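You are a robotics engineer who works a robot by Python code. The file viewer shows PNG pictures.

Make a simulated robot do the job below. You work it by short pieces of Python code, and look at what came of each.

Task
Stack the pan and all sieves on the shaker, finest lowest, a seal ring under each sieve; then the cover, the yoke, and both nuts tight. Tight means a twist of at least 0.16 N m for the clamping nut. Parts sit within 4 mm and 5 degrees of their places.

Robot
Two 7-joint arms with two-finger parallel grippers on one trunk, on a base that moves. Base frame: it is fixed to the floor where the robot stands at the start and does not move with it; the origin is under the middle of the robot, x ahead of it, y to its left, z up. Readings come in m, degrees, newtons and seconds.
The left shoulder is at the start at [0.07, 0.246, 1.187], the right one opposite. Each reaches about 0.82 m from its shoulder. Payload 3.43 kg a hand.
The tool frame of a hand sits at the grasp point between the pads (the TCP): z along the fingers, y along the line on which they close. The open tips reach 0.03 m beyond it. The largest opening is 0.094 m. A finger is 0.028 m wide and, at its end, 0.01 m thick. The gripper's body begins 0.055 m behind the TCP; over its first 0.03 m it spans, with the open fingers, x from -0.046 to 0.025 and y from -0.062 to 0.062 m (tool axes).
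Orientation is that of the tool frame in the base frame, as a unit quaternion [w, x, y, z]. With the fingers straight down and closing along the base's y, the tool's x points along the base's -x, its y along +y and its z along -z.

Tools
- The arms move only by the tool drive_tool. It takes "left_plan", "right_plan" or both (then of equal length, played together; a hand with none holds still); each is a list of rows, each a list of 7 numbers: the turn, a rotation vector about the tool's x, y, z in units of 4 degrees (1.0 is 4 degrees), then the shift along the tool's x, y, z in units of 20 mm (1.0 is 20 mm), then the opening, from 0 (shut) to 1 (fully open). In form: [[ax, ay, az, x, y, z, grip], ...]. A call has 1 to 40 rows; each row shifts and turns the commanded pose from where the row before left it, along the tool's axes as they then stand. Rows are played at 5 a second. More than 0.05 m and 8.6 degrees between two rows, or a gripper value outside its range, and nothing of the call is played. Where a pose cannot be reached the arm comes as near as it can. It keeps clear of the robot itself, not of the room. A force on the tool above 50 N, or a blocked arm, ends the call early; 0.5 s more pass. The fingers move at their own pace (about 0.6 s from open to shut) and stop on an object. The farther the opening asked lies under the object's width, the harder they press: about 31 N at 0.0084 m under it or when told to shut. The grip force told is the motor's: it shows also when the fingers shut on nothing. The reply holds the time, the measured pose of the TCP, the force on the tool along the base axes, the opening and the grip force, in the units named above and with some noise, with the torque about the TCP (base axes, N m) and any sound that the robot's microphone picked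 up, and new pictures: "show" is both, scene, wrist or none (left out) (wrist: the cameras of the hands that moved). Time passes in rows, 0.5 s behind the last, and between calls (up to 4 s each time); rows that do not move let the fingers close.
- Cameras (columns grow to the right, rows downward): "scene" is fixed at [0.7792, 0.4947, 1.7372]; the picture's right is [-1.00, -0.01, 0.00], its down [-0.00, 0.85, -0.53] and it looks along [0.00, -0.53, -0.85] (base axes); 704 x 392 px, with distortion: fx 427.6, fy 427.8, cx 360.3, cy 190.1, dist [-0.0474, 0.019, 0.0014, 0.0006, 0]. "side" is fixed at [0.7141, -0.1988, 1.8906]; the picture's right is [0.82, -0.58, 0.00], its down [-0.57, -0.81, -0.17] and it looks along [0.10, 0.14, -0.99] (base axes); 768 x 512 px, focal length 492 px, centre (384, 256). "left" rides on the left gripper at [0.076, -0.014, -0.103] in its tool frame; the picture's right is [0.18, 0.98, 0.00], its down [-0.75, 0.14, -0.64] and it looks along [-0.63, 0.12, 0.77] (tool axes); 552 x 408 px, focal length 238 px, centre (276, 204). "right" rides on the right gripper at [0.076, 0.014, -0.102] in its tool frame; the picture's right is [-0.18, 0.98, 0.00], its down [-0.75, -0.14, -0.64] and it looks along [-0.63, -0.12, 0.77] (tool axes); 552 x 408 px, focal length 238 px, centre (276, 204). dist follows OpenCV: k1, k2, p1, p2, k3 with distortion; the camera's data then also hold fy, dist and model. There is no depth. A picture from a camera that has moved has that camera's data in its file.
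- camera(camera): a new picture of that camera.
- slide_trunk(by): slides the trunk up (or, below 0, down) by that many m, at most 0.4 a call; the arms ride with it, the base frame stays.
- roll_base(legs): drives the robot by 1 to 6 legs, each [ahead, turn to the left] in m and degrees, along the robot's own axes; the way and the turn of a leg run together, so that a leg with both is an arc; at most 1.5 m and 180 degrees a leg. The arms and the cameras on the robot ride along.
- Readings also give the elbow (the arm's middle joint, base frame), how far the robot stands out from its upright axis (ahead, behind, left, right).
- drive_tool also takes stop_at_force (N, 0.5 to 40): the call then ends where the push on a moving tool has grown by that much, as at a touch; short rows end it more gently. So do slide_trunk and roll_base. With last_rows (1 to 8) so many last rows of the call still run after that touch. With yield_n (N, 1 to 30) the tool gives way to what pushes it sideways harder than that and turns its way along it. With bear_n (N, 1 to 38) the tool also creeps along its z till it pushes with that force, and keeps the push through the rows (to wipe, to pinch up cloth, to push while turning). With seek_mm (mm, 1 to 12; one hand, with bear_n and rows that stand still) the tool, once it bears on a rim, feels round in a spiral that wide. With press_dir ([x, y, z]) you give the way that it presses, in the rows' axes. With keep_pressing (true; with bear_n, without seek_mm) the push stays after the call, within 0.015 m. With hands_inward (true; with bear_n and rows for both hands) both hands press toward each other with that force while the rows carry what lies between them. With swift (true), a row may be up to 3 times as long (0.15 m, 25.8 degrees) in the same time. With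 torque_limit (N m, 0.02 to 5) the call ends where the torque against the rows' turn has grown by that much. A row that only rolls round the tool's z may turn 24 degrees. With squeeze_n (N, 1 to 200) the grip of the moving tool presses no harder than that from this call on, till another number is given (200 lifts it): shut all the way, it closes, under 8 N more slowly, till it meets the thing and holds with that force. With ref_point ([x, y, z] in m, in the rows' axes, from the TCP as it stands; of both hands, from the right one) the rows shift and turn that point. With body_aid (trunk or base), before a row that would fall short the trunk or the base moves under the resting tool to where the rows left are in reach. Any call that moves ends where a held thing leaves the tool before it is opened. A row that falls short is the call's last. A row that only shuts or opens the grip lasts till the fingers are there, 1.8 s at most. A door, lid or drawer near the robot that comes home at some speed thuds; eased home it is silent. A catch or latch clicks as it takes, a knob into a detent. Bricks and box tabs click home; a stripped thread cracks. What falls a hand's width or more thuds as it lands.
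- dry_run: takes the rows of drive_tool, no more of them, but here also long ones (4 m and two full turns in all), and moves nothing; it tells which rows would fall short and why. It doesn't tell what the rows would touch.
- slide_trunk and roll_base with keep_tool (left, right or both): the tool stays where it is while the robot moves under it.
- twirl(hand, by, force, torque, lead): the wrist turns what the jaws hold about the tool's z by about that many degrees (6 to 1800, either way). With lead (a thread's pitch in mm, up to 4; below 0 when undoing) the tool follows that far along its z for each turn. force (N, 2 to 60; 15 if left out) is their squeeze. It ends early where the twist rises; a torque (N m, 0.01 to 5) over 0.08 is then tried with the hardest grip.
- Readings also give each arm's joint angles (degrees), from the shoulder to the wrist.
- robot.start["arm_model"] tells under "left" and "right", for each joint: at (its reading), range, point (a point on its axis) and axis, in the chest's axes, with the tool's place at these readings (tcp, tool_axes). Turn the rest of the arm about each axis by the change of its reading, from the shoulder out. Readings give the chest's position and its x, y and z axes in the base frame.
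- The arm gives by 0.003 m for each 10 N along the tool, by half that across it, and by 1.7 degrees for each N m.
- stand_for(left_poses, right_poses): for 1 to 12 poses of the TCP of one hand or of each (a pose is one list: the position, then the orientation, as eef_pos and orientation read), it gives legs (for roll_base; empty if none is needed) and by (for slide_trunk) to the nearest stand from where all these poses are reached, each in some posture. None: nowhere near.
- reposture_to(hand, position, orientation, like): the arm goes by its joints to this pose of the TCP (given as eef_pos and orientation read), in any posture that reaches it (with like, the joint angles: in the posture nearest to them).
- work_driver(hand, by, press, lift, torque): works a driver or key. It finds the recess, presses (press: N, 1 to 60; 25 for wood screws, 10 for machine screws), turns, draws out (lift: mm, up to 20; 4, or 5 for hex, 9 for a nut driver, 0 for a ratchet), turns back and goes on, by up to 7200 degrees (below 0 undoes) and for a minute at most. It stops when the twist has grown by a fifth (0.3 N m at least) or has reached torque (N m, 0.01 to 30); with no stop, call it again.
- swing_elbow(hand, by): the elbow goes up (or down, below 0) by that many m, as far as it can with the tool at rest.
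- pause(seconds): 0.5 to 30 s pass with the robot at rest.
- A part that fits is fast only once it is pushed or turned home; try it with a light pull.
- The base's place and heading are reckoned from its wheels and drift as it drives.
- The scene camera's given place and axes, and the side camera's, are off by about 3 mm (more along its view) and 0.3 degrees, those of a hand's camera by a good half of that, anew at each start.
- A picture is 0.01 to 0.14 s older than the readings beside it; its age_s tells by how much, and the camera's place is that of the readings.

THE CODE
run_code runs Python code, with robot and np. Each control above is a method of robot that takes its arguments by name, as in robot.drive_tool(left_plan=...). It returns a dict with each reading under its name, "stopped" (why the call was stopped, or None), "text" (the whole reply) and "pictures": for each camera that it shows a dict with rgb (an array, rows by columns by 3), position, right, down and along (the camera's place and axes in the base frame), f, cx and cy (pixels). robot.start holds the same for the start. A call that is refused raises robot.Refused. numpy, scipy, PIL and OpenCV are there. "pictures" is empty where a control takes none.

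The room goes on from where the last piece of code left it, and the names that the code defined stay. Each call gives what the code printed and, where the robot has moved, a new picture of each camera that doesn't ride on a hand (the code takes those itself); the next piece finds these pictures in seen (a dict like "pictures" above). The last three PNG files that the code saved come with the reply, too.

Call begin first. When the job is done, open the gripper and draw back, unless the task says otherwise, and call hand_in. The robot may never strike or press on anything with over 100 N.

Request:
begin()

```text
The code runs in /workdir/runs/start0.
time_s: 0.0
left_eef_pos: [0.4243, 0.1476, 1.0537]
left_orientation: [0.001, 0.0, 1.0, 0.0]
left_contact_force: [-0.2, -0.6, -0.5]
left_moment: [0.0, 0.0, 0.0]
left_opening: 0.0939
left_gripper_force: 0.1
left_joint angles: [158.2, 13.0, 24.1, 118.3, -11.5, -57.5, 52.5]
left_elbow: [0.199, 0.2984, 1.4411]
right_eef_pos: [0.392, -0.2219, 1.0445]
right_orientation: [0.0, 0.0, 1.0, 0.0]
right_contact_force: [-0.5, 0.3, 0.1]
right_moment: [0.03, 0.01, 0.0]
right_opening: 0.0942
right_gripper_force: 0.0
right_joint angles: [169.5, 3.8, 5.7, 128.4, 5.6, -48.6, 23.0]
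right_elbow: [0.1507, -0.2613, 1.4673]
trunk travel left (down, up): [-0.767, 0.073]
robot x, y, heading: [0.0025, -0.0043, 0.1]
stands out: [0.485, 0.272, 0.365, 0.314]
chest position: [-0.0009, 0.0005, 1.1864]
chest axes: [[1.0, 0.0, -0.0001], [0.0, 1.0, 0.0], [0.0001, 0.0, 1.0]]
at 0 s; pictures: scene, side
```

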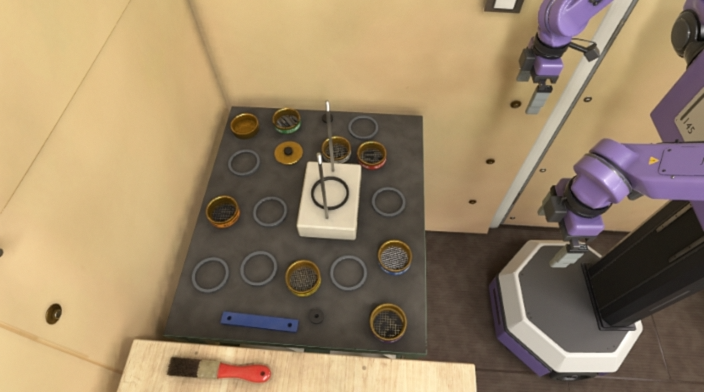

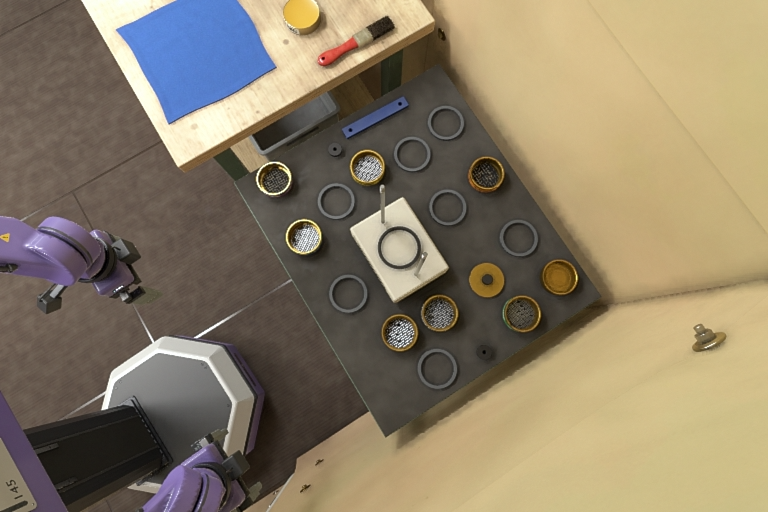

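```python
import cv2, json
from PIL import Image
print(robot.start.keys())
for k,v in robot.start.items():
    if k not in ('pictures',): print(k, v)
for k,p in robot.start['pictures'].items():
    print(k, {a:(b if a!='rgb' else b.shape) for a,b in p.items()})
def save(img,name,box=None,s=1):
    if box is not None: img=img[box[1]:box[3],box[0]:box[2]]
    if s!=1: img=cv2.resize(img,None,fx=s,fy=s,interpolation=cv2.INTER_CUBIC)
    Image.fromarray(img).save(name)
P=robot.start['pictures']
save(P['scene']['rgb'],'a.png',(150,90,450,370),4)
save(P['side']['rgb'],'b.png',(220,50,620,450),3)
```

```text
dict_keys(['stopped', 'text', 'time_s', 'left_eef_pos', 'left_orientation', 'left_contact_force', 'left_moment', 'left_opening', 'left_gripper_force', 'left_joint angles', 'left_elbow', 'right_eef_pos', 'right_orientation', 'right_contact_force', 'right_moment', 'right_opening', 'right_gripper_force', 'right_joint angles', 'right_elbow', 'trunk travel left (down, up)', 'robot x, y, heading', 'stands out', 'chest position', 'chest axes', 'pictures', 'arm_model'])
stopped None
text time_s: 0.0
left_eef_pos: [0.4243, 0.1476, 1.0537]
left_orientation: [0.001, 0.0, 1.0, 0.0]
left_contact_force: [-0.2, -0.6, -0.5]
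left_moment: [0.0, 0.0, 0.0]
left_opening: 0.0939
left_gripper_force: 0.1
left_joint angles: [158.2, 13.0, 24.1, 118.3, -11.5, -57.5, 52.5]
left_elbow: [0.199, 0.2984, 1.4411]
right_eef_pos: [0.392, -0.2219, 1.0445]
right_orientation: [0.0, 0.0, 1.0, 0.0]
right_contact_force: [-0.5, 0.3, 0.1]
right_moment: [0.03, 0.01, 0.0]
right_opening: 0.0942
right_gripper_force: 0.0
right_joint angles: [169.5, 3.8, 5.7, 128.4, 5.6, -48.6, 23.0]
right_elbow: [0.1507, -0.2613, 1.4673]
trunk travel left (down, up): [-0.767, 0.073]
robot x, y, heading: [0.0025, -0.0043, 0.1]
stands out: [0.485, 0.272, 0.365, 0.314]
chest position: [-0.0009, 0.0005, 1.1864]
chest axes: [[1.0, 0.0, -0.0001], [0.0, 1.0, 0.0], [0.0001, 0.0, 1.0]]
time_s 0.0
left_eef_pos [0.4243, 0.1476, 1.0537]
left_orientation [0.001, 0.0, 1.0, 0.0]
left_contact_force [-0.2, -0.6, -0.5]
left_moment [0.0, 0.0, 0.0]
left_opening 0.0939
left_gripper_force 0.1
left_joint angles [158.2, 13.0, 24.1, 118.3, -11.5, -57.5, 52.5]
left_elbow [0.199, 0.2984, 1.4411]
right_eef_pos [0.392, -0.2219, 1.0445]
right_orientation [0.0, 0.0, 1.0, 0.0]
right_contact_force [-0.5, 0.3, 0.1]
right_moment [0.03, 0.01, 0.0]
right_opening 0.0942
right_gripper_force 0.0
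right_joint angles [169.5, 3.8, 5.7, 128.4, 5.6, -48.6, 23.0]
right_elbow [0.1507, -0.2613, 1.4673]
trunk travel left (down, up) [-0.767, 0.073]
robot x, y, heading [0.0025, -0.0043, 0.1]
stands out [0.485, 0.272, 0.365, 0.314]
chest position [-0.0009, 0.0005, 1.1864]
chest axes [[1.0, 0.0, -0.0001], [0.0, 1.0, 0.0], [0.0001, 0.0, 1.0]]
arm_model {'left': {'at': [158.24, 12.95, 24.08, 118.33, -11.5, -57.46, 52.46], 'range': [[-66.0, 170.0], [-23.0, 147.0], [-147.0, 147.0], [2.0, 144.0], [-164.0, 164.0], [-164.0, 164.0], [-172.0, 172.0]], 'point': [[0.0699, 0.1771, 0.0001], [0.0699, 0.2463, 0.0001], [0.1012, 0.2658, 0.0787], [0.2006, 0.2994, 0.2546], [0.2872, 0.2508, 0.2049], [0.4247, 0.147, 0.0564], [0.4248, 0.147, 0.0014]], 'axis': [[0.0, -1.0, 0.0], [-0.9288, 0.0, 0.3706], [-0.3612, -0.2242, -0.9052], [0.3032, 0.8897, -0.3413], [-0.6048, 0.4564, 0.6526], [-0.6869, -0.5281, 0.4992], [-0.0014, 0.0, 1.0]], 'slides': [False, False, False, False, False, False, False], 'tcp': [0.425, 0.147, -0.1336], 'tool_axes': [[-1.0, -0.0008, -0.0014], [-0.0008, 1.0, 0.0], [0.0014, 0.0, -1.0]]}, 'right': {'at': [169.53, 3.76, 5.7, 128.38, 5.63, -48.6, 22.96], 'range': [[-66.0, 170.0], [-23.0, 147.0], [-147.0, 147.0], [2.0, 144.0], [-164.0, 164.0], [-164.0, 164.0], [-172.0, 172.0]], 'point': [[0.0699, -0.1771, 0.0001], [0.0699, -0.2463, 0.0001], [0.0856, -0.252, 0.0853], [0.1514, -0.2623, 0.279], [0.2438, -0.2494, 0.2188], [0.3929, -0.2224, 0.0491], [0.3929, -0.2224, -0.0059]], 'axis': [[0.0, -1.0, 0.0], [0.9834, 0.0, -0.1816], [0.1812, -0.0656, 0.9813], [-0.0857, 0.9929, 0.0822], [0.6555, 0.1184, -0.7459], [0.3379, -0.7973, -0.5001], [0.0003, 0.0, -1.0]], 'slides': [False, False, False, False, False, False, False], 'tcp': [0.3929, -0.2224, -0.1409], 'tool_axes': [[-1.0, -0.0001, -0.0003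], [-0.0001, 1.0, 0.0], [0.0003, 0.0, -1.0]]}}
scene {'position': array([0.7792, 0.4947, 1.7372]), 'right': array([-1.    , -0.0057,  0.    ]), 'down': array([-0.0048,  0.8475, -0.5307]), 'along': array([ 0.003 , -0.5307, -0.8475]), 'f': 427.6, 'cx': 360.3, 'cy': 190.1, 'fy': 427.8, 'dist': array([-0.0474,  0.019 ,  0.0014,  0.0006,  0.    ]), 'model': 'radial', 'age_s': 0.069, 'rgb': (392, 704, 3)}
right {'position': array([ 0.3172, -0.2093,  1.1468]), 'right': array([1.859e-01, 9.825e-01, 7.000e-04]), 'down': array([ 0.7542, -0.1431,  0.6409]), 'along': array([ 0.6299, -0.1186, -0.7676]), 'f': 238.5, 'cx': 276.0, 'cy': 204.0, 'age_s': 0.035, 'rgb': (408, 552, 3)}
left {'position': array([0.3493, 0.1327, 1.1545]), 'right': array([-1.854e-01,  9.827e-01, -9.000e-04]), 'down': array([0.7522, 0.1426, 0.6433]), 'along': array([ 0.6322,  0.1186, -0.7657]), 'f': 238.5, 'cx': 276.0, 'cy': 204.0, 'age_s': 0.033, 'rgb': (408, 552, 3)}
side {'position': array([ 0.7141, -0.1988,  1.8906]), 'right': array([ 0.8172, -0.5763,  0.    ]), 'down': array([-0.5681, -0.8055, -0.1687]), 'along': array([ 0.0972,  0.1378, -0.9857]), 'f': 491.8, 'cx': 384.0, 'cy': 256.0, 'age_s': 0.127, 'rgb': (512, 768, 3)}
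at 0 s; pictures: a.png, b.png
```

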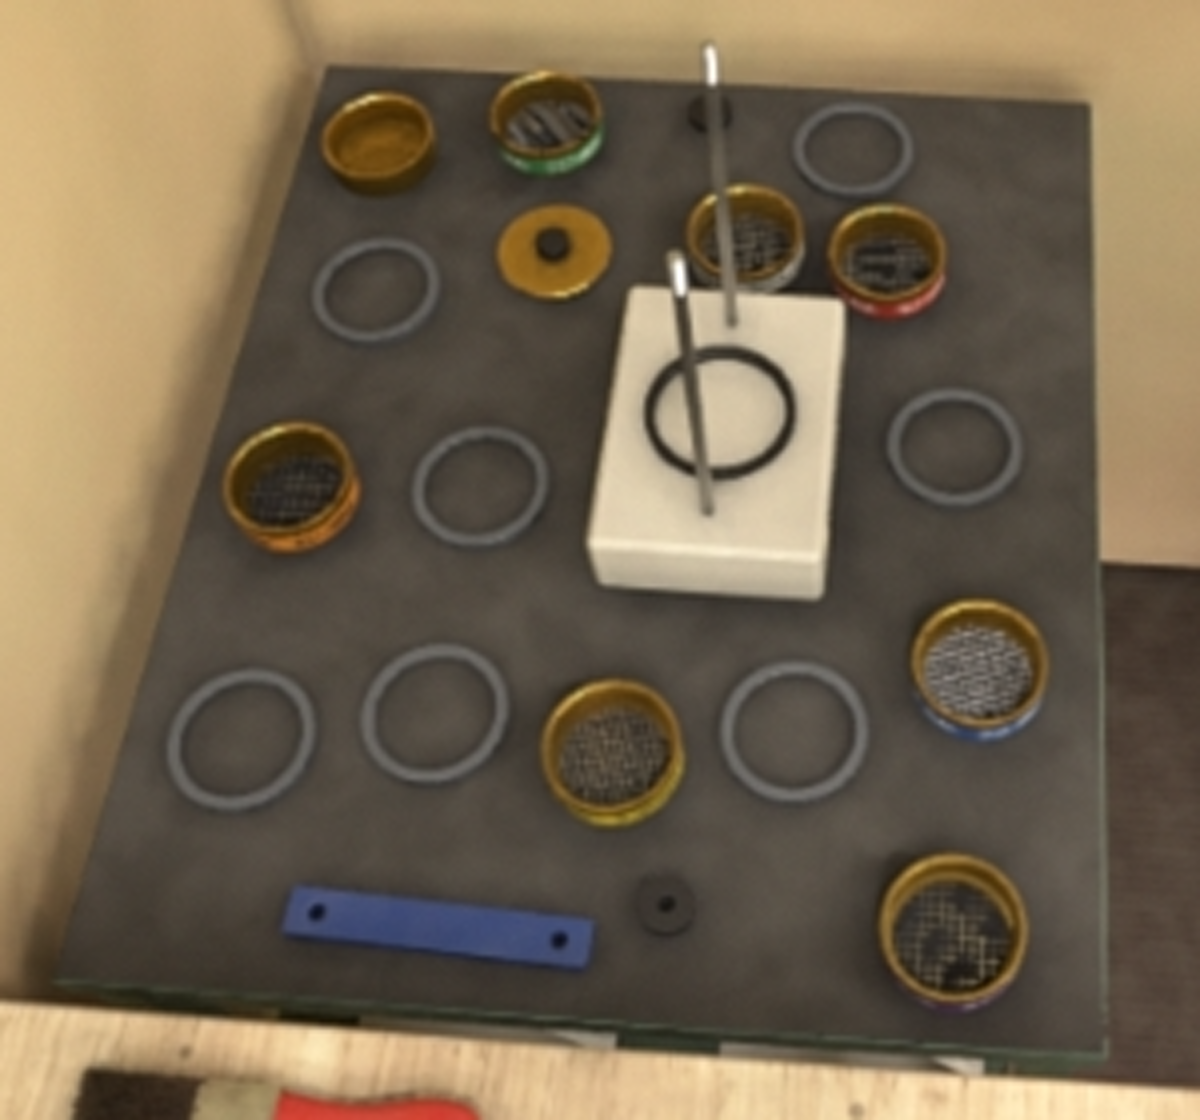

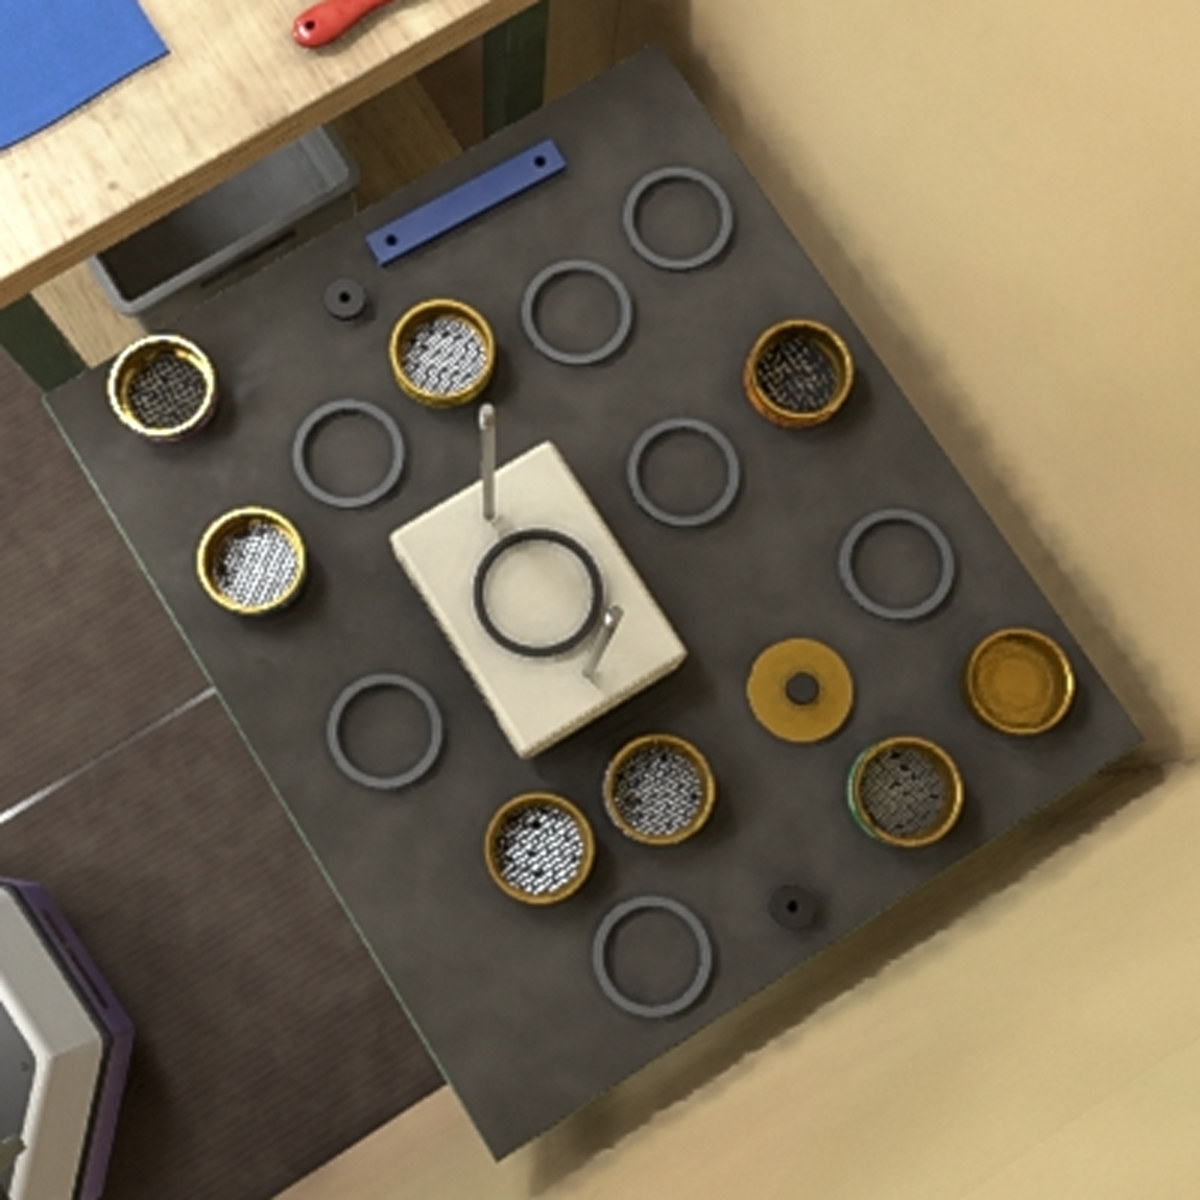

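```python
from scipy.spatial.transform import Rotation as Rot
from scipy.optimize import least_squares
np.set_printoptions(precision=4,suppress=True,linewidth=160)
def camR(c): 
    R=np.array([c['right'],c['down'],c['along']],float)
    U,_,Vt=np.linalg.svd(R); return U@Vt
def proj(c,X):
    X=np.atleast_2d(np.array(X,float)); q=(X-np.array(c['position']))@camR(c).T
    x=q[:,0]/q[:,2]; y=q[:,1]/q[:,2]
    if 'dist' in c and c['dist'] is not None:
        k1,k2,p1,p2,k3=c['dist']; r2=x*x+y*y; rad=1+k1*r2+k2*r2**2+k3*r2**3
        x,y=x*rad+2*p1*x*y+p2*(r2+2*x*x), y*rad+p1*(r2+2*y*y)+2*p2*x*y
    return np.stack([c['f']*x+c['cx'],c.get('fy',c['f'])*y+c['cy']],1)
def ray(c,uv):
    uv=np.array(uv,float)
    if 'dist' in c and c['dist'] is not None:
        K=np.array([[c['f'],0,c['cx']],[0,c.get('fy',c['f']),c['cy']],[0,0,1]])
        x,y=cv2.undistortPoints(uv.reshape(1,1,2),K,np.array(c['dist']))[0,0]
    else: x,y=(uv[0]-c['cx'])/c['f'],(uv[1]-c['cy'])/c['f']
    d=camR(c).T@np.array([x,y,1]); return d/np.linalg.norm(d)
def onz(c,uv,z):
    d=ray(c,uv); p=np.array(c['position']); return p+d*(z-p[2])/d[2]
def tri(obs):
    A=np.zeros((3,3)); b=np.zeros(3)
    for c,uv in obs:
        d=ray(c,uv); M=np.eye(3)-np.outer(d,d); A+=M; b+=M@np.array(c['position'])
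    X=np.linalg.solve(A,b)
    return X,[float(np.linalg.norm(proj(c,X)[0]-uv)) for c,uv in obs]
SC,SD=P['scene'],P['side']
def a2(u,v): return (150+(u+.5)/4-.5,90+(v+.5)/4-.5)
def b2(u,v): return (220+(u+.5)/3-.5,50+(v+.5)/3-.5)
pts={'pan':((379,131),(1020,681)),'green':((547,114),(910,791)),'white':((745,233),(661,788)),'red':((887,254),(539,848)),
'orange':((291,478),(801,371)),'yellow':((612,746),(442,351)),'blue':((980,664),(252,560)),'purple':((953,928),(162,386)),
'r1':((853,150),(652,957)),'r2':((375,291),(897,564)),'r3':((481,486),(684,472)),'r4':((955,448),(385,731)),'r5':((241,740),(678,218)),'r6':((435,714),(577,312)),'r7':((795,731),(349,453)),
'cover':((554,252),(800,690)),'knob':((553,242),(803,687)),'nutA':((666,904),(344,297)),'nutB':((711,113),(792,906)),
'yokeh1':((317,912),(540,161)),'yokeh2':((560,940),(391,240)),'seat':((720,412),(538,592)),
'rodLtop':((676,256),(487,409)),'rodLbot':((708,513),(490,517)),'rodRtop':((709,47),(616,611)),'rodRbot':((732,323),(591,677)),
'tab_nl':((1107,1055),(44,397)),'tab_nr':((1090,103),(497,1162)),'tab_fr':((326,67),(1143,738)),'tab_fl':((55,982),(655,42)),
'sh_nl':((826,560),(391,535)),'sh_fl':((588,543),(551,441)),'sh_fr':((630,287),(687,655)),'sh_nr':((846,298),(524,757))}
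for k,(a,b) in pts.items():
    X,e=tri([(SC,a2(*a)),(SD,b2(*b))]); print(k,X,np.round(e,1))
save(P['left']['rgb'],'a.png',None,2);save(P['right']['rgb'],'b.png',None,2)
```

```text
pan [ 1.1123 -0.3095  0.8128] [0.6 0.8]
green [ 0.9954 -0.3264  0.8122] [0.1 0.1]
white [ 0.8492 -0.2204  0.8113] [0.2 0.3]
red [ 0.7521 -0.2044  0.8094] [0.4 0.5]
orange [ 1.1249 -0.0265  0.8122] [0.6 0.7]
yellow [0.9109 0.1456 0.809 ] [0.8 0.8]
blue [0.7001 0.0933 0.8078] [0.4 0.5]
purple [0.7196 0.2467 0.8068] [0.7 0.7]
r1 [ 0.775  -0.3163  0.7855] [0.5 0.6]
r2 [ 1.1017 -0.1875  0.7875] [0.8 0.9]
r3 [ 1.0112 -0.0354  0.7874] [0.6 0.6]
r4 [ 0.7088 -0.0672  0.7843] [0.4 0.5]
r5 [1.1324 0.1356 0.7865] [1. 1.]
r6 [1.0204 0.1181 0.786 ] [0.8 0.8]
r7 [0.8082 0.1266 0.7855] [0.5 0.5]
cover [ 0.9823 -0.222   0.7866] [0.6 0.8]
knob [ 0.9818 -0.2212  0.7993] [0.4 0.5]
nutA [0.8763 0.2311 0.7936] [0.9 0.8]
nutB [ 0.8793 -0.3451  0.7924] [0.3 0.4]
yokeh1 [1.0695 0.2368 0.7909] [1.1 1. ]
yokeh2 [0.9339 0.2504 0.7901] [0.8 0.7]
seat [ 0.8562 -0.0554  0.8462] [0.5 0.6]
rodLtop [0.8594 0.0121 1.0945] [0.4 0.4]
rodLbot [0.8609 0.0112 0.8396] [0.5 0.6]
rodRtop [ 0.8509 -0.1226  1.0932] [0.2 0.2]
rodRbot [ 0.8522 -0.1269  0.8385] [0.5 0.6]
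tab_nl [0.6377 0.3059 0.7749] [0.1 0.1]
tab_nr [ 0.5989 -0.3689  0.779 ] [0.4 0.5]
tab_fr [ 1.1731 -0.3998  0.7818] [0.8 1.1]
tab_fl [1.2129 0.2736 0.7766] [1.4 1.3]
sh_nl [0.7921 0.0419 0.8398] [0.3 0.3]
sh_fl [0.9306 0.0322 0.8405] [0.5 0.6]
sh_fr [ 0.9186 -0.1539  0.8398] [0.7 0.9]
sh_nr [ 0.7795 -0.146   0.8398] [0.5 0.6]
at 0 s; pictures: a.png, b.png
```

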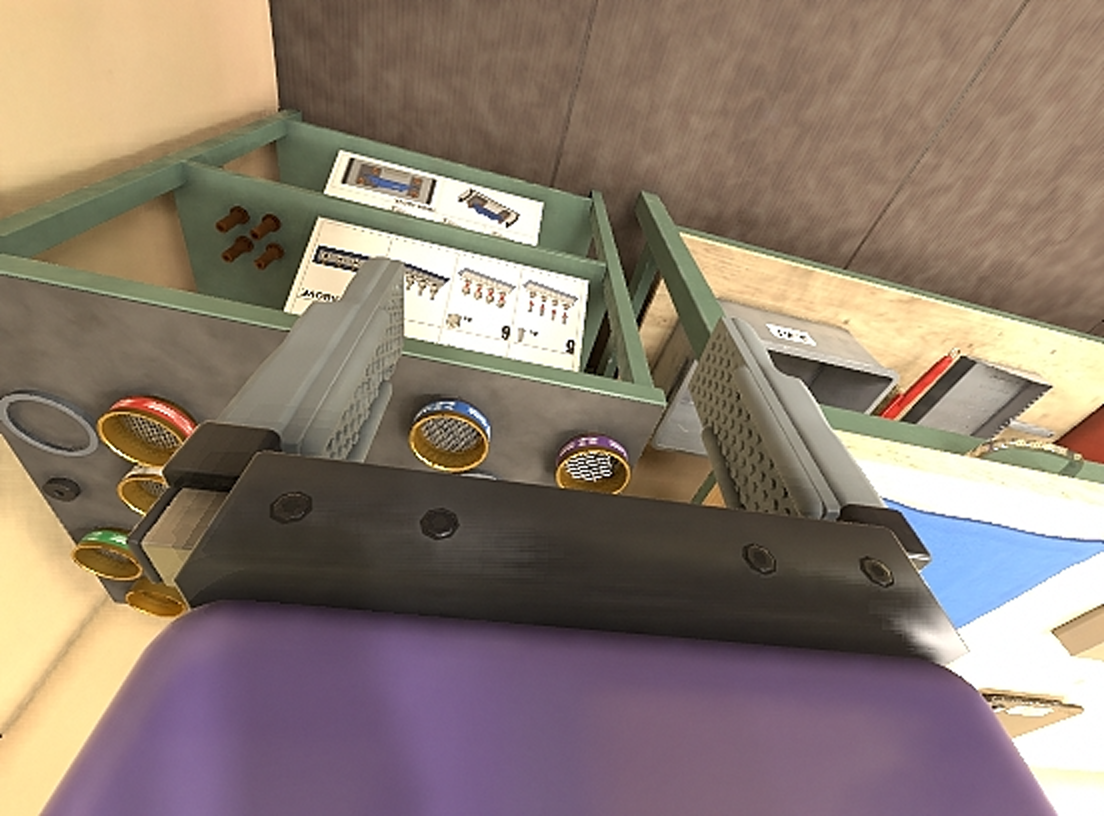

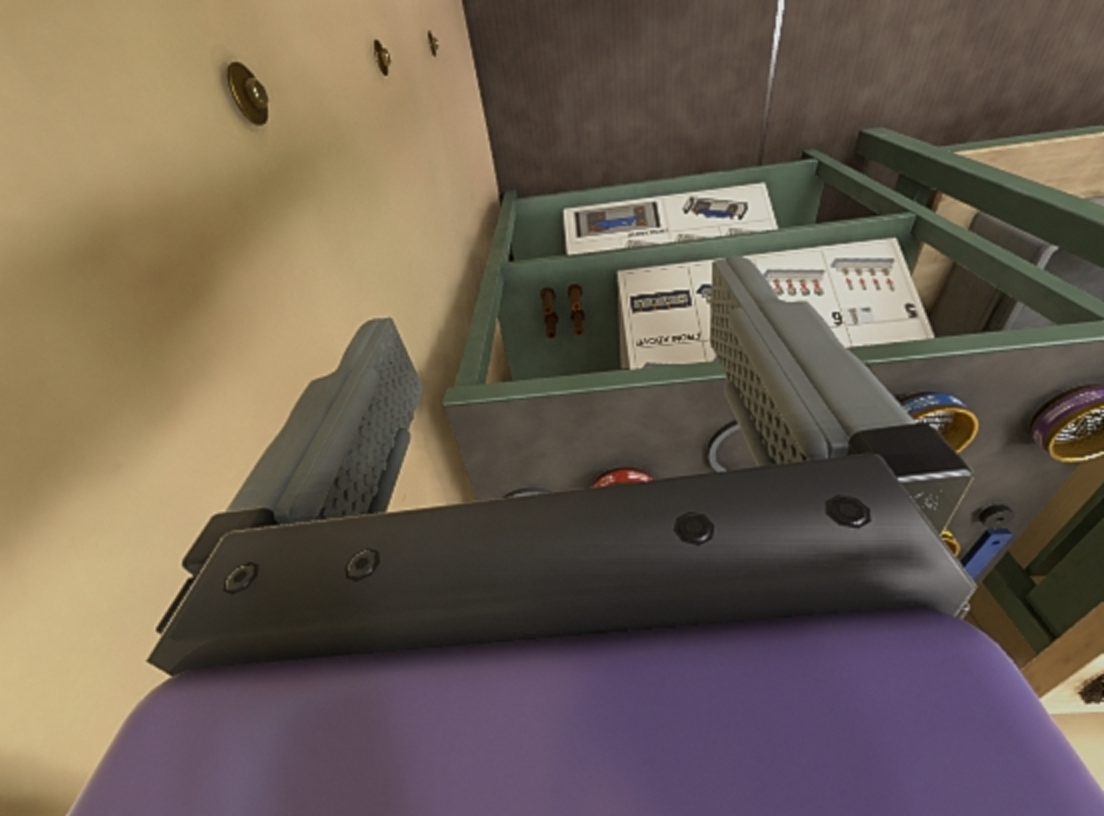

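```python
save(P['scene']['rgb'],'a.png',(400,100,704,392),4)
save(P['side']['rgb'],'b.png',(0,130,420,512),3)
L0,R0=P['left'],P['right']
def h2(u,v): return ((u+.5)/2-.5,(v+.5)/2-.5)
# table legs on floor
for n,c,uv in [('legR',R0,(508,192)),('legL',R0,(808,151)),('benchleg',R0,(862,130)),('wall',R0,(463,0)),('wall2',R0,(497,192)),
               ('legR',L0,(284,110)),('legL',L0,(594,192)),('benchleg',L0,(642,192)),('wall',L0,(270,0)),('wall2',L0,(278,110))]:
    print(n,onz(c,h2(*uv),0))
print('bench corner',tri([(SC,(476,364)),(SD,(182,168))]), tri([(SC,(134,340)),(SD,(435,27))]))
print('wall floor', onz(SC,(490,232),0),onz(SC,(430,231),0),onz(SC,(620,228),0), onz(SD,(300,457),0),onz(SD,(365,413),0))
```

```text
legR [ 0.6099 -0.3667  0.    ]
legL [0.6492 0.2903 0.    ]
benchleg [0.6288 0.3961 0.    ]
wall [ 0.2729 -0.3664  0.    ]
wall2 [ 0.6053 -0.3913  0.    ]
legR [ 0.6122 -0.3851  0.    ]
legL [0.6491 0.2848 0.    ]
benchleg [0.6287 0.3927 0.    ]
wall [ 0.4351 -0.3809  0.    ]
wall2 [ 0.6145 -0.3974  0.    ]
bench corner (array([0.5665, 0.3467, 0.8877]), [2.2212613016706073, 1.9828062638224717]) (array([1.2186, 0.3078, 0.8797]), [3.444878688116318, 2.951335902310725])
wall floor [ 0.1962 -0.3727 -0.    ] [ 0.4686 -0.3766  0.    ] [-0.4116 -0.3953  0.    ] [ 0.2219 -0.3654  0.    ] [ 0.5037 -0.3753  0.    ]
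at 0 s; pictures: a.png, b.png
```

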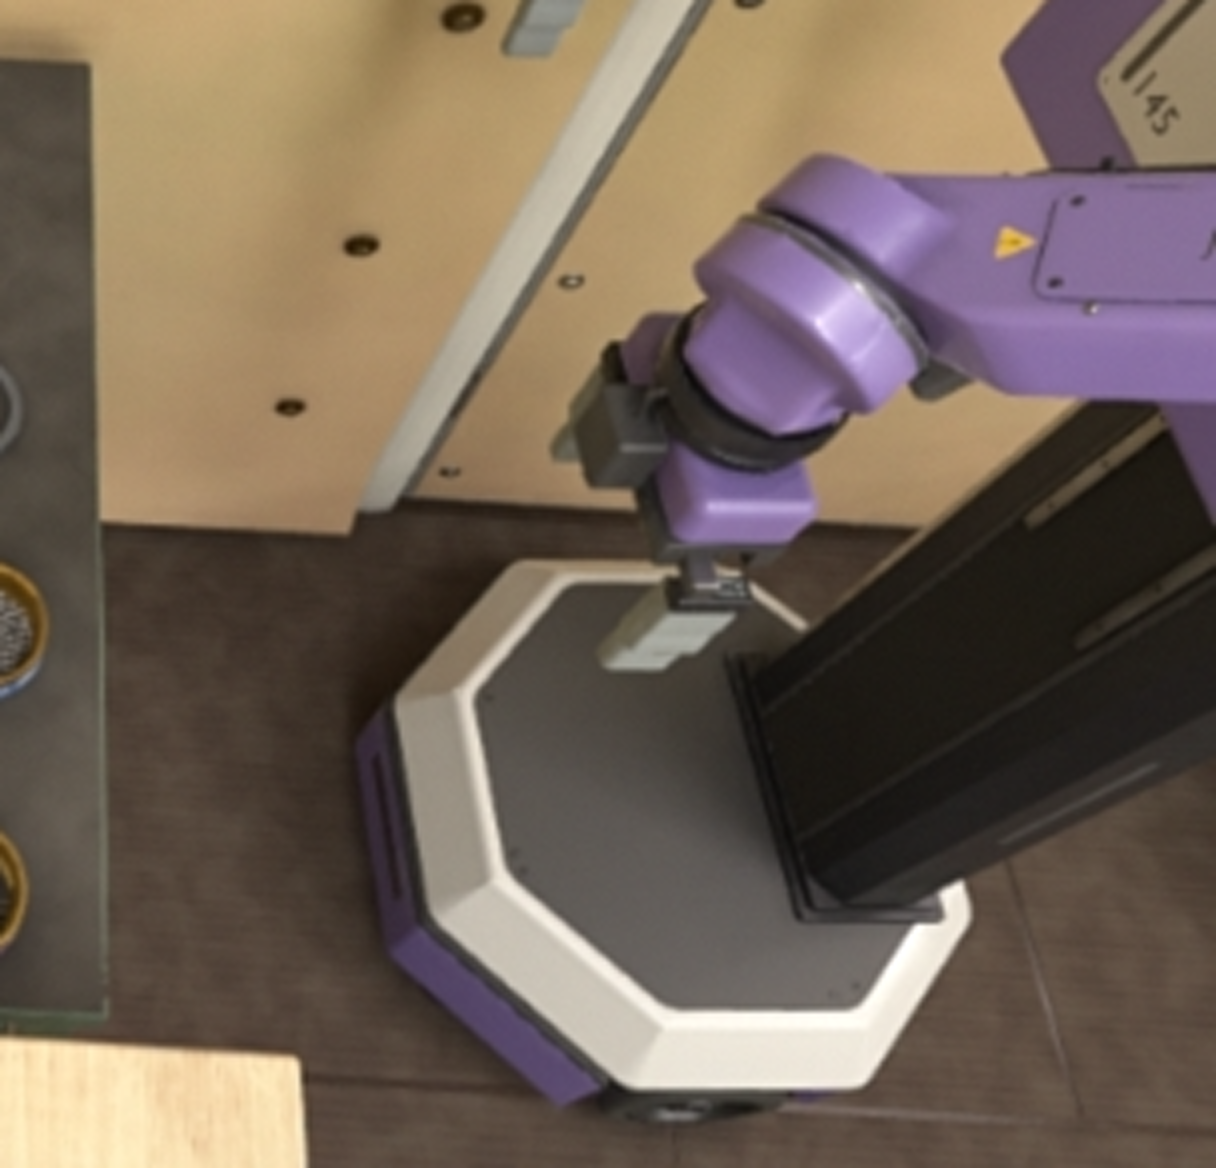

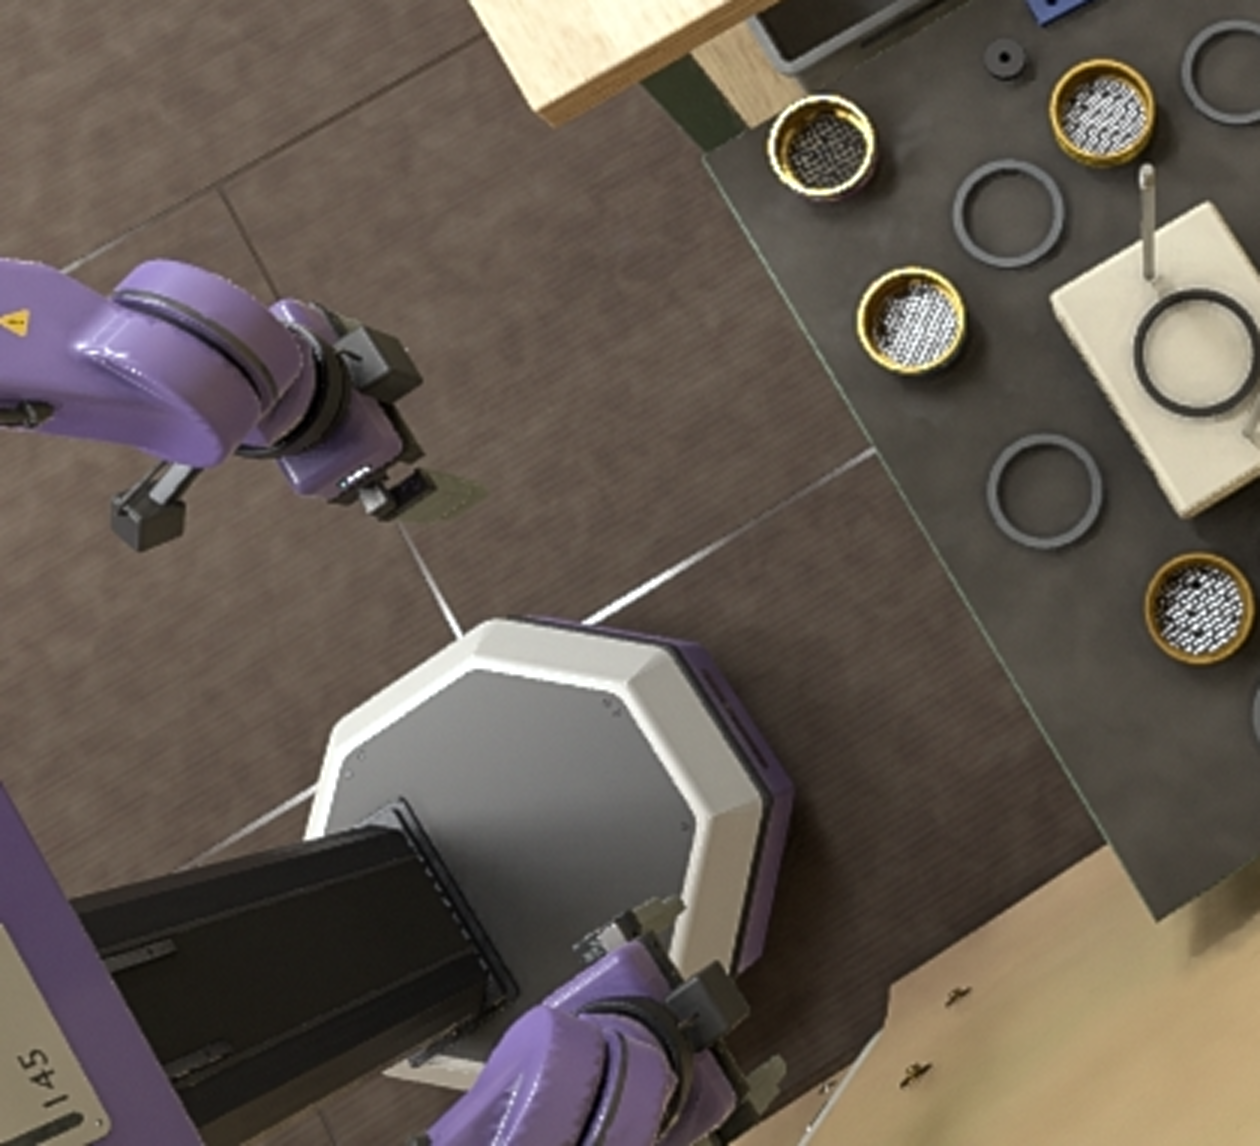

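```python
import time
AM=robot.start['arm_model']
S=dict(robot.start)
def upd(r):
    for k,v in r.items():
        if k not in ('pictures',): S[k]=v
    return r
def q2R(q): return Rot.from_quat([q[1],q[2],q[3],q[0]]).as_matrix()
def R2q(R):
    x,y,z,w=Rot.from_matrix(R).as_quat(); return [float(w),float(x),float(y),float(z)]
def pose(h): return np.array(S[h+'_eef_pos'],float), q2R(S[h+'_orientation'])
def chest(): return np.array(S['chest position'],float), np.array(S['chest axes'],float).T
def rodr(a,t):
    K=np.array([[0,-a[2],a[1]],[a[2],0,-a[0]],[-a[1],a[0],0]]); return np.eye(3)+np.sin(t)*K+(1-np.cos(t))*K@K
MOD={h:dict(at=np.array(AM[h]['at']),pt=np.array(AM[h]['point']),ax=np.array(AM[h]['axis'])/np.linalg.norm(AM[h]['axis'],axis=1)[:,None],
   tcp=np.array(AM[h]['tcp']),Rt=Rot.from_matrix(np.array(AM[h]['tool_axes']).T).as_matrix(),rng=np.array(AM[h]['range'])) for h in ('left','right')}
def fk(h,q,ch=None):
    m=MOD[h]; cp,cR=ch if ch is not None else chest()
    R=cR.copy(); t=cp.copy(); pts=[]; axs=[]
    for i in range(7):
        pts.append(R@m['pt'][i]+t); axs.append(R@m['ax'][i])
        Ri=rodr(m['ax'][i],np.radians(q[i]-m['at'][i])); ti=m['pt'][i]-Ri@m['pt'][i]
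        t=R@ti+t; R=R@Ri
    return R@m['tcp']+t, R@m['Rt'], np.array(pts), np.array(axs)
for h in ('left','right'):
    p,R,pts_,ax=fk(h,S[h+'_joint angles']); print(p,pose(h)[0]); 
    p,R,pts_,ax=fk(h,np.zeros(7)); print('zero',p,'\n',R,'\n',pts_,'\n',ax)
r=robot.dry_run(left_plan=[[0,0,0,-10,0,0,1]]); print(r['text']); print(r.keys())
r=robot.dry_run(left_plan=[[0,0,0,-20,0,0,1]]); print(r['text'])
```

```text
[0.4241 0.1474 1.0528] [0.4243 0.1476 1.0537]
zero [0.069  0.2469 0.3726] 
 [[-1.     -0.0001 -0.0001]
 [-0.0001  1.      0.0001]
 [ 0.0001  0.0001 -1.    ]] 
 [[0.069  0.1776 1.1865]
 [0.069  0.2468 1.1865]
 [0.0691 0.2468 1.0997]
 [0.0393 0.2468 0.897 ]
 [0.0691 0.2468 0.79  ]
 [0.069  0.2469 0.5626]
 [0.069  0.2469 0.5076]] 
 [[ 0.     -1.      0.    ]
 [ 1.      0.      0.    ]
 [-0.     -0.0001  1.    ]
 [-0.0001  1.      0.    ]
 [ 0.     -0.0001  1.    ]
 [ 0.0001 -0.8659  0.5001]
 [ 0.0001 -0.0001  1.    ]]
[ 0.3918 -0.2219  1.0452] [ 0.392  -0.2219  1.0445]
zero [ 0.069  -0.2457  0.3725] 
 [[-1.     -0.0001  0.0001]
 [-0.0001  1.     -0.0001]
 [-0.0001 -0.0001 -1.    ]] 
 [[ 0.069  -0.1766  1.1865]
 [ 0.069  -0.2458  1.1865]
 [ 0.069  -0.2458  1.0997]
 [ 0.0394 -0.2458  0.897 ]
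 [ 0.069  -0.2458  0.79  ]
 [ 0.069  -0.2457  0.5625]
 [ 0.069  -0.2457  0.5075]] 
 [[ 0.     -1.      0.    ]
 [-1.      0.     -0.    ]
 [ 0.     -0.     -1.    ]
 [-0.0001  1.     -0.    ]
 [ 0.      0.0001 -1.    ]
 [ 0.     -0.8659 -0.5002]
 [ 0.0001 -0.0001 -1.    ]]
every row is in reach
dict_keys(['stopped', 'text', 'every row is in reach', 'pictures'])
left hand would fall short: row 1 (row 1: the arm is stretched; short by 0.136 m and 0.0 degrees; no clear posture reaches the last pose from here; it does with the base 0.2 m ahead and 0.0 to the left; with body_aid the robot looks for a place from which the rows are in reach)
at 0 s; pictures: scene, side
```

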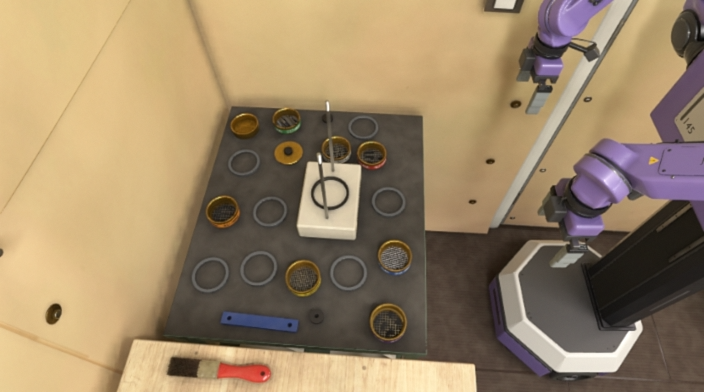

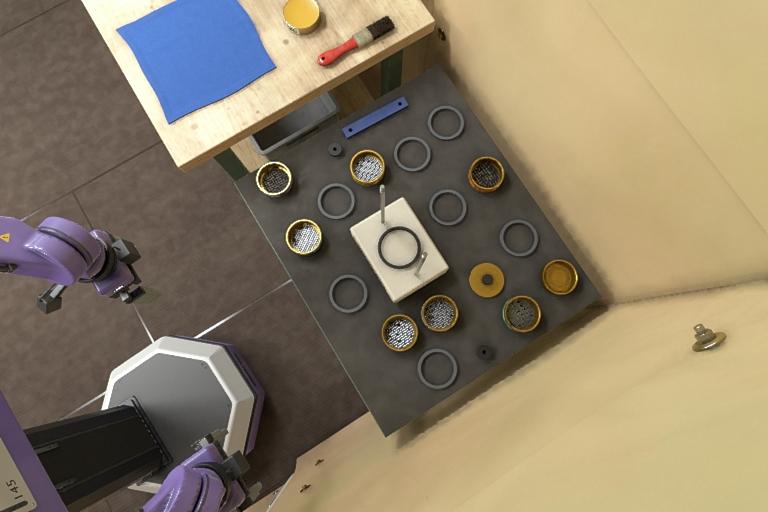

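```python
GRIP={'left':1.0,'right':1.0}
def Rz(d): return Rot.from_euler('z',d,degrees=True).as_matrix()
def Ry(d): return Rot.from_euler('y',d,degrees=True).as_matrix()
def Rx(d): return Rot.from_euler('x',d,degrees=True).as_matrix()
RD=np.array([[-1,0,0],[0,1,0],[0,0,-1.]])
def interp(p0,R0,p1,R1,v=0.025,w=6.0,ease=True):
    rv=Rot.from_matrix(R0.T@R1).as_rotvec(); d=np.linalg.norm(p1-p0); a=np.degrees(np.linalg.norm(rv))
    n=max(d/v,a/w,1e-6)
    if ease and n>1.5:
        N=int(np.ceil(n))+2; wts=np.ones(N); wts[0]=wts[-1]=0.33; 
        if N>3: wts[1]=wts[-2]=0.67
    else:
        N=max(1,int(np.ceil(n))); wts=np.ones(N)
    ss=np.cumsum(wts)/wts.sum()
    return [(p0+(p1-p0)*s, R0@Rot.from_rotvec(rv*s).as_matrix()) for s in ss]
def rows_from(p0,R0,poses,g):
    rows=[]; 
    for p,R in poses:
        rows.append(list(np.degrees(Rot.from_matrix(R0.T@R).as_rotvec())/4)+list(R0.T@(p-p0)/0.02)+[float(g)]); p0,R0=p,R
    return [[float(x) for x in r] for r in rows]
def brief(h):
    print(h,'p',np.array(S[h+'_eef_pos']),'F',S[h+'_contact_force'],'M',S[h+'_moment'],'open',S[h+'_opening'],'gf',S[h+'_gripper_force'],'q',S[h+'_joint angles'],'el',S[h+'_elbow'],'stop',S['stopped'])
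def drive(h,rows,**kw):
    r=upd(robot.drive_tool(**{h+'_plan':rows},**kw)); 
    if r['stopped']: print('STOPPED:',r['stopped'])
    return r
def goto(h,p=None,R=None,g=None,v=0.025,w=6.0,hold=0,**kw):
    p0,R0=pose(h); p=p0 if p is None else np.array(p,float); R=R0 if R is None else R
    if g is not None: GRIP[h]=g
    rows=rows_from(p0,R0,interp(p0,R0,p,R,v,w),GRIP[h])+[[0,0,0,0,0,0,GRIP[h]]]*hold
    for i in range(0,len(rows),40):
        r=drive(h,rows[i:i+40],**kw)
        if r['stopped']: break
    return r
def perr(h,p,R):
    p0,R0=pose(h); return (p0-p)*1000, np.degrees(Rot.from_matrix(R0@R.T).as_rotvec())
def cam(n):
    r=robot.camera(camera=n); return r['pictures'][n]
tp,tR=np.array([0.50,0.12,1.2]),Rz(20)@Ry(-30)@RD
r=goto('left',tp,tR); print(r['text']); print(perr('left',tp,tR))
print(fk('left',S['left_joint angles'])[0])
```

```text
time_s: 2.4
left_eef_pos: [0.5025, 0.121, 1.1978]
left_orientation: [0.256, -0.168, 0.951, 0.045]
left_contact_force: [0.3, -0.1, 0.1]
left_moment: [0.0, 0.0, 0.0]
left_opening: 0.0939
left_gripper_force: 0.1
left_joint angles: [169.7, 6.9, 31.4, 108.1, -26.4, -62.0, 87.7]
left_elbow: [0.1472, 0.2662, 1.4689]
right_eef_pos: [0.3922, -0.2216, 1.0444]
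right_orientation: [0.0, 0.0, 1.0, 0.0]
right_contact_force: [0.1, 0.4, 0.6]
right_moment: [0.02, 0.04, 0.02]
right_opening: 0.0942
right_gripper_force: 0.0
right_joint angles: [169.5, 3.8, 5.7, 128.4, 5.6, -48.6, 22.9]
right_elbow: [0.1507, -0.2613, 1.4673]
left joints allow a turn about the tool's z of: [330.0, -80.0]
trunk travel left (down, up): [-0.767, 0.073]
robot x, y, heading: [0.0025, -0.0043, 0.1]
stands out: [0.546, 0.272, 0.331, 0.313]
chest position: [-0.0008, 0.0007, 1.1865]
chest axes: [[1.0, 0.0, -0.0002], [0.0, 1.0, -0.0002], [0.0002, 0.0002, 1.0]]
(array([ 2.5,  1. , -2.2]), array([ 0.021 , -0.1289,  0.03  ]))
[0.5002 0.1207 1.1985]
at 2 s; pictures: scene, side
```

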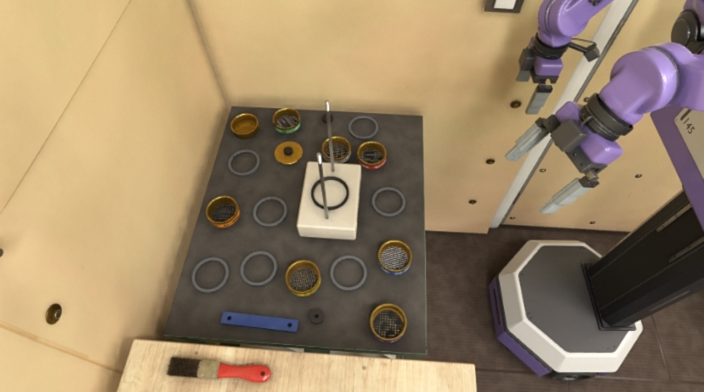

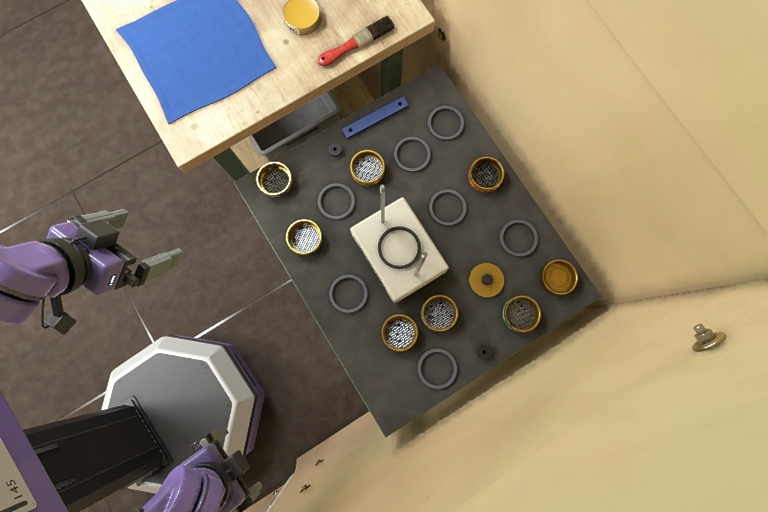

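```python
def dry(h,p,R):
    p0,R0=pose(h); rows=rows_from(p0,R0,interp(p0,R0,np.array(p,float),R),GRIP[h])
    return robot.dry_run(**{h+'_plan':rows[:40]})['text']
tR=Ry(-90)@RD; tp=np.array([0.68,0.02,1.33])
print(tR); print(dry('left',tp,tR))
tR2=Rx(90)@tR; print(tR2, dry('left',tp,tR2))
tR3=Rx(-90)@tR; print(dry('left',tp,tR3))
```

```text
[[-0.  0.  1.]
 [ 0.  1.  0.]
 [-1.  0. -0.]]
every row is in reach
[[-0.  0.  1.]
 [ 1.  0.  0.]
 [-0.  1. -0.]] every row is in reach
every row is in reach
at 2 s; pictures: scene, side
```

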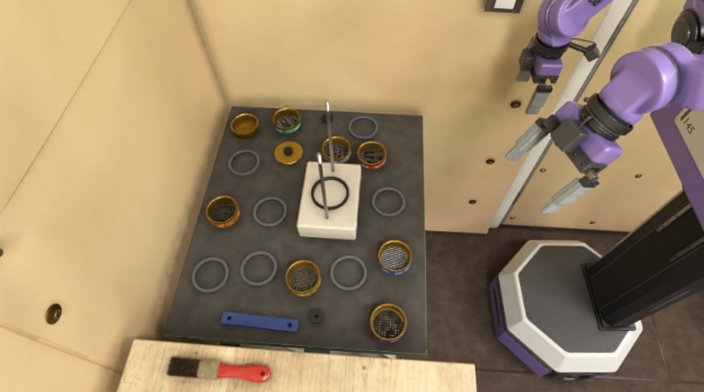

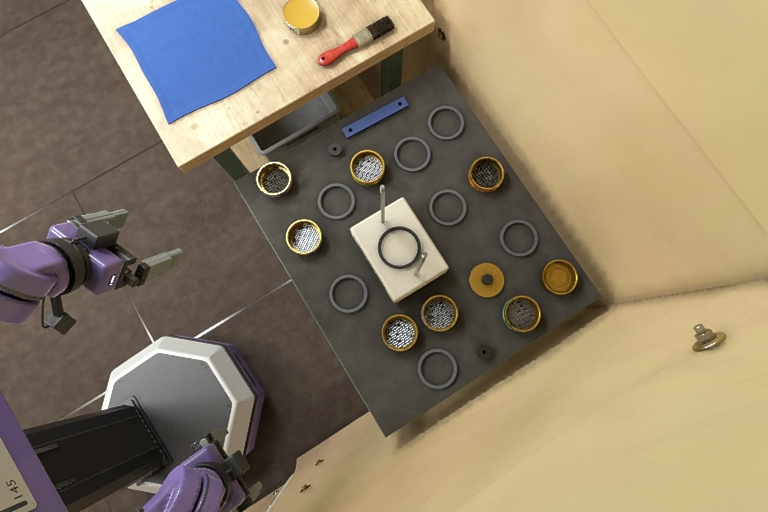

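```python
def rectify(c,o,ex,ey,xr,yr,res,grid=None):
    xs=np.arange(xr[0],xr[1],res); ys=np.arange(yr[0],yr[1],res)
    X,Y=np.meshgrid(xs,ys); Pw=np.array(o)+X[...,None]*np.array(ex)+Y[...,None]*np.array(ey)
    uv=proj(c,Pw.reshape(-1,3)).reshape(len(ys),len(xs),2).astype(np.float32)
    im=cv2.remap(c['rgb'],uv[...,0],uv[...,1],cv2.INTER_CUBIC)
    if grid:
        ov=im.copy()
        for x in np.arange(np.ceil(xr[0]/grid)*grid,xr[1],grid):
            u=int(round((x-xr[0])/res)); cv2.line(ov,(u,0),(u,im.shape[0]),(0,255,255),1); cv2.putText(im,'%d'%round(x*1000),(u+2,12),0,0.4,(255,255,0),1); cv2.putText(ov,'%d'%round(x*1000),(u+2,12),0,0.4,(255,255,0),1)
        for y in np.arange(np.ceil(yr[0]/grid)*grid,yr[1],grid):
            u=int(round((y-yr[0])/res)); cv2.line(ov,(0,u),(im.shape[1],u),(0,255,255),1); cv2.putText(im,'%d'%round(y*1000),(2,u-2),0,0.4,(255,255,0),1); cv2.putText(ov,'%d'%round(y*1000),(2,u-2),0,0.4,(255,255,0),1)
        im=cv2.addWeighted(im,0.7,ov,0.3,0)
    return im
# view direction from side camera -> make tool x face the camera
tp=np.array([0.70,-0.02,1.33]); mid=tp-np.array([0.1,0,0]); vd=mid-SD['position']; vd/=np.linalg.norm(vd)
zt=np.array([1,0,0.]); zt-=vd*(zt@vd); zt/=np.linalg.norm(zt)
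tR=np.stack([vd,np.cross(zt,vd),zt],1); tp=mid+0.1*zt
print(dry('left',tp,tR))
goto('left',tp,tR); brief('left'); print(perr('left',tp,tR))
c=cam('side'); p,R=pose('left'); save(rectify(c,p,R[:,2],-R[:,1],(-0.35,0.05),(-0.12,0.12),0.0004,0.02),'a.png')
tR2=tR@Rz(-90); print(dry('left',tp,tR2))
goto('left',tp,tR2); brief('left'); print(perr('left',tp,tR2))
c=cam('side'); p,R=pose('left'); save(rectify(c,p,R[:,2],R[:,0],(-0.35,0.05),(-0.12,0.12),0.0004,0.02),'b.png')
```

```text
every row is in reach
left p [ 0.6973 -0.0174  1.3142] F [-0.1, -0.2, 0.7] M [-0.01, 0.0, 0.02] open 0.0939 gf 0.1 q [146.5, -12.2, 34.0, 70.6, -88.1, -46.3, 94.2] el [0.2452, 0.168, 1.4083] stop None
(array([-0.8714, -3.1844,  2.3361]), array([-0.208 ,  0.4357,  0.0224]))
every row is in reach
left p [ 0.698  -0.012   1.3108] F [0.2, 0.6, -0.5] M [-0.01, 0.0, -0.02] open 0.0939 gf 0.1 q [109.9, 8.8, 89.9, 71.8, -123.6, -83.1, 172.2] el [0.3439, 0.2608, 1.2861] stop None
(array([-0.1714,  2.2156, -1.0639]), array([ 0.3462, -0.0483, -0.0058]))
at 10 s; pictures: scene, side, a.png, b.png
```

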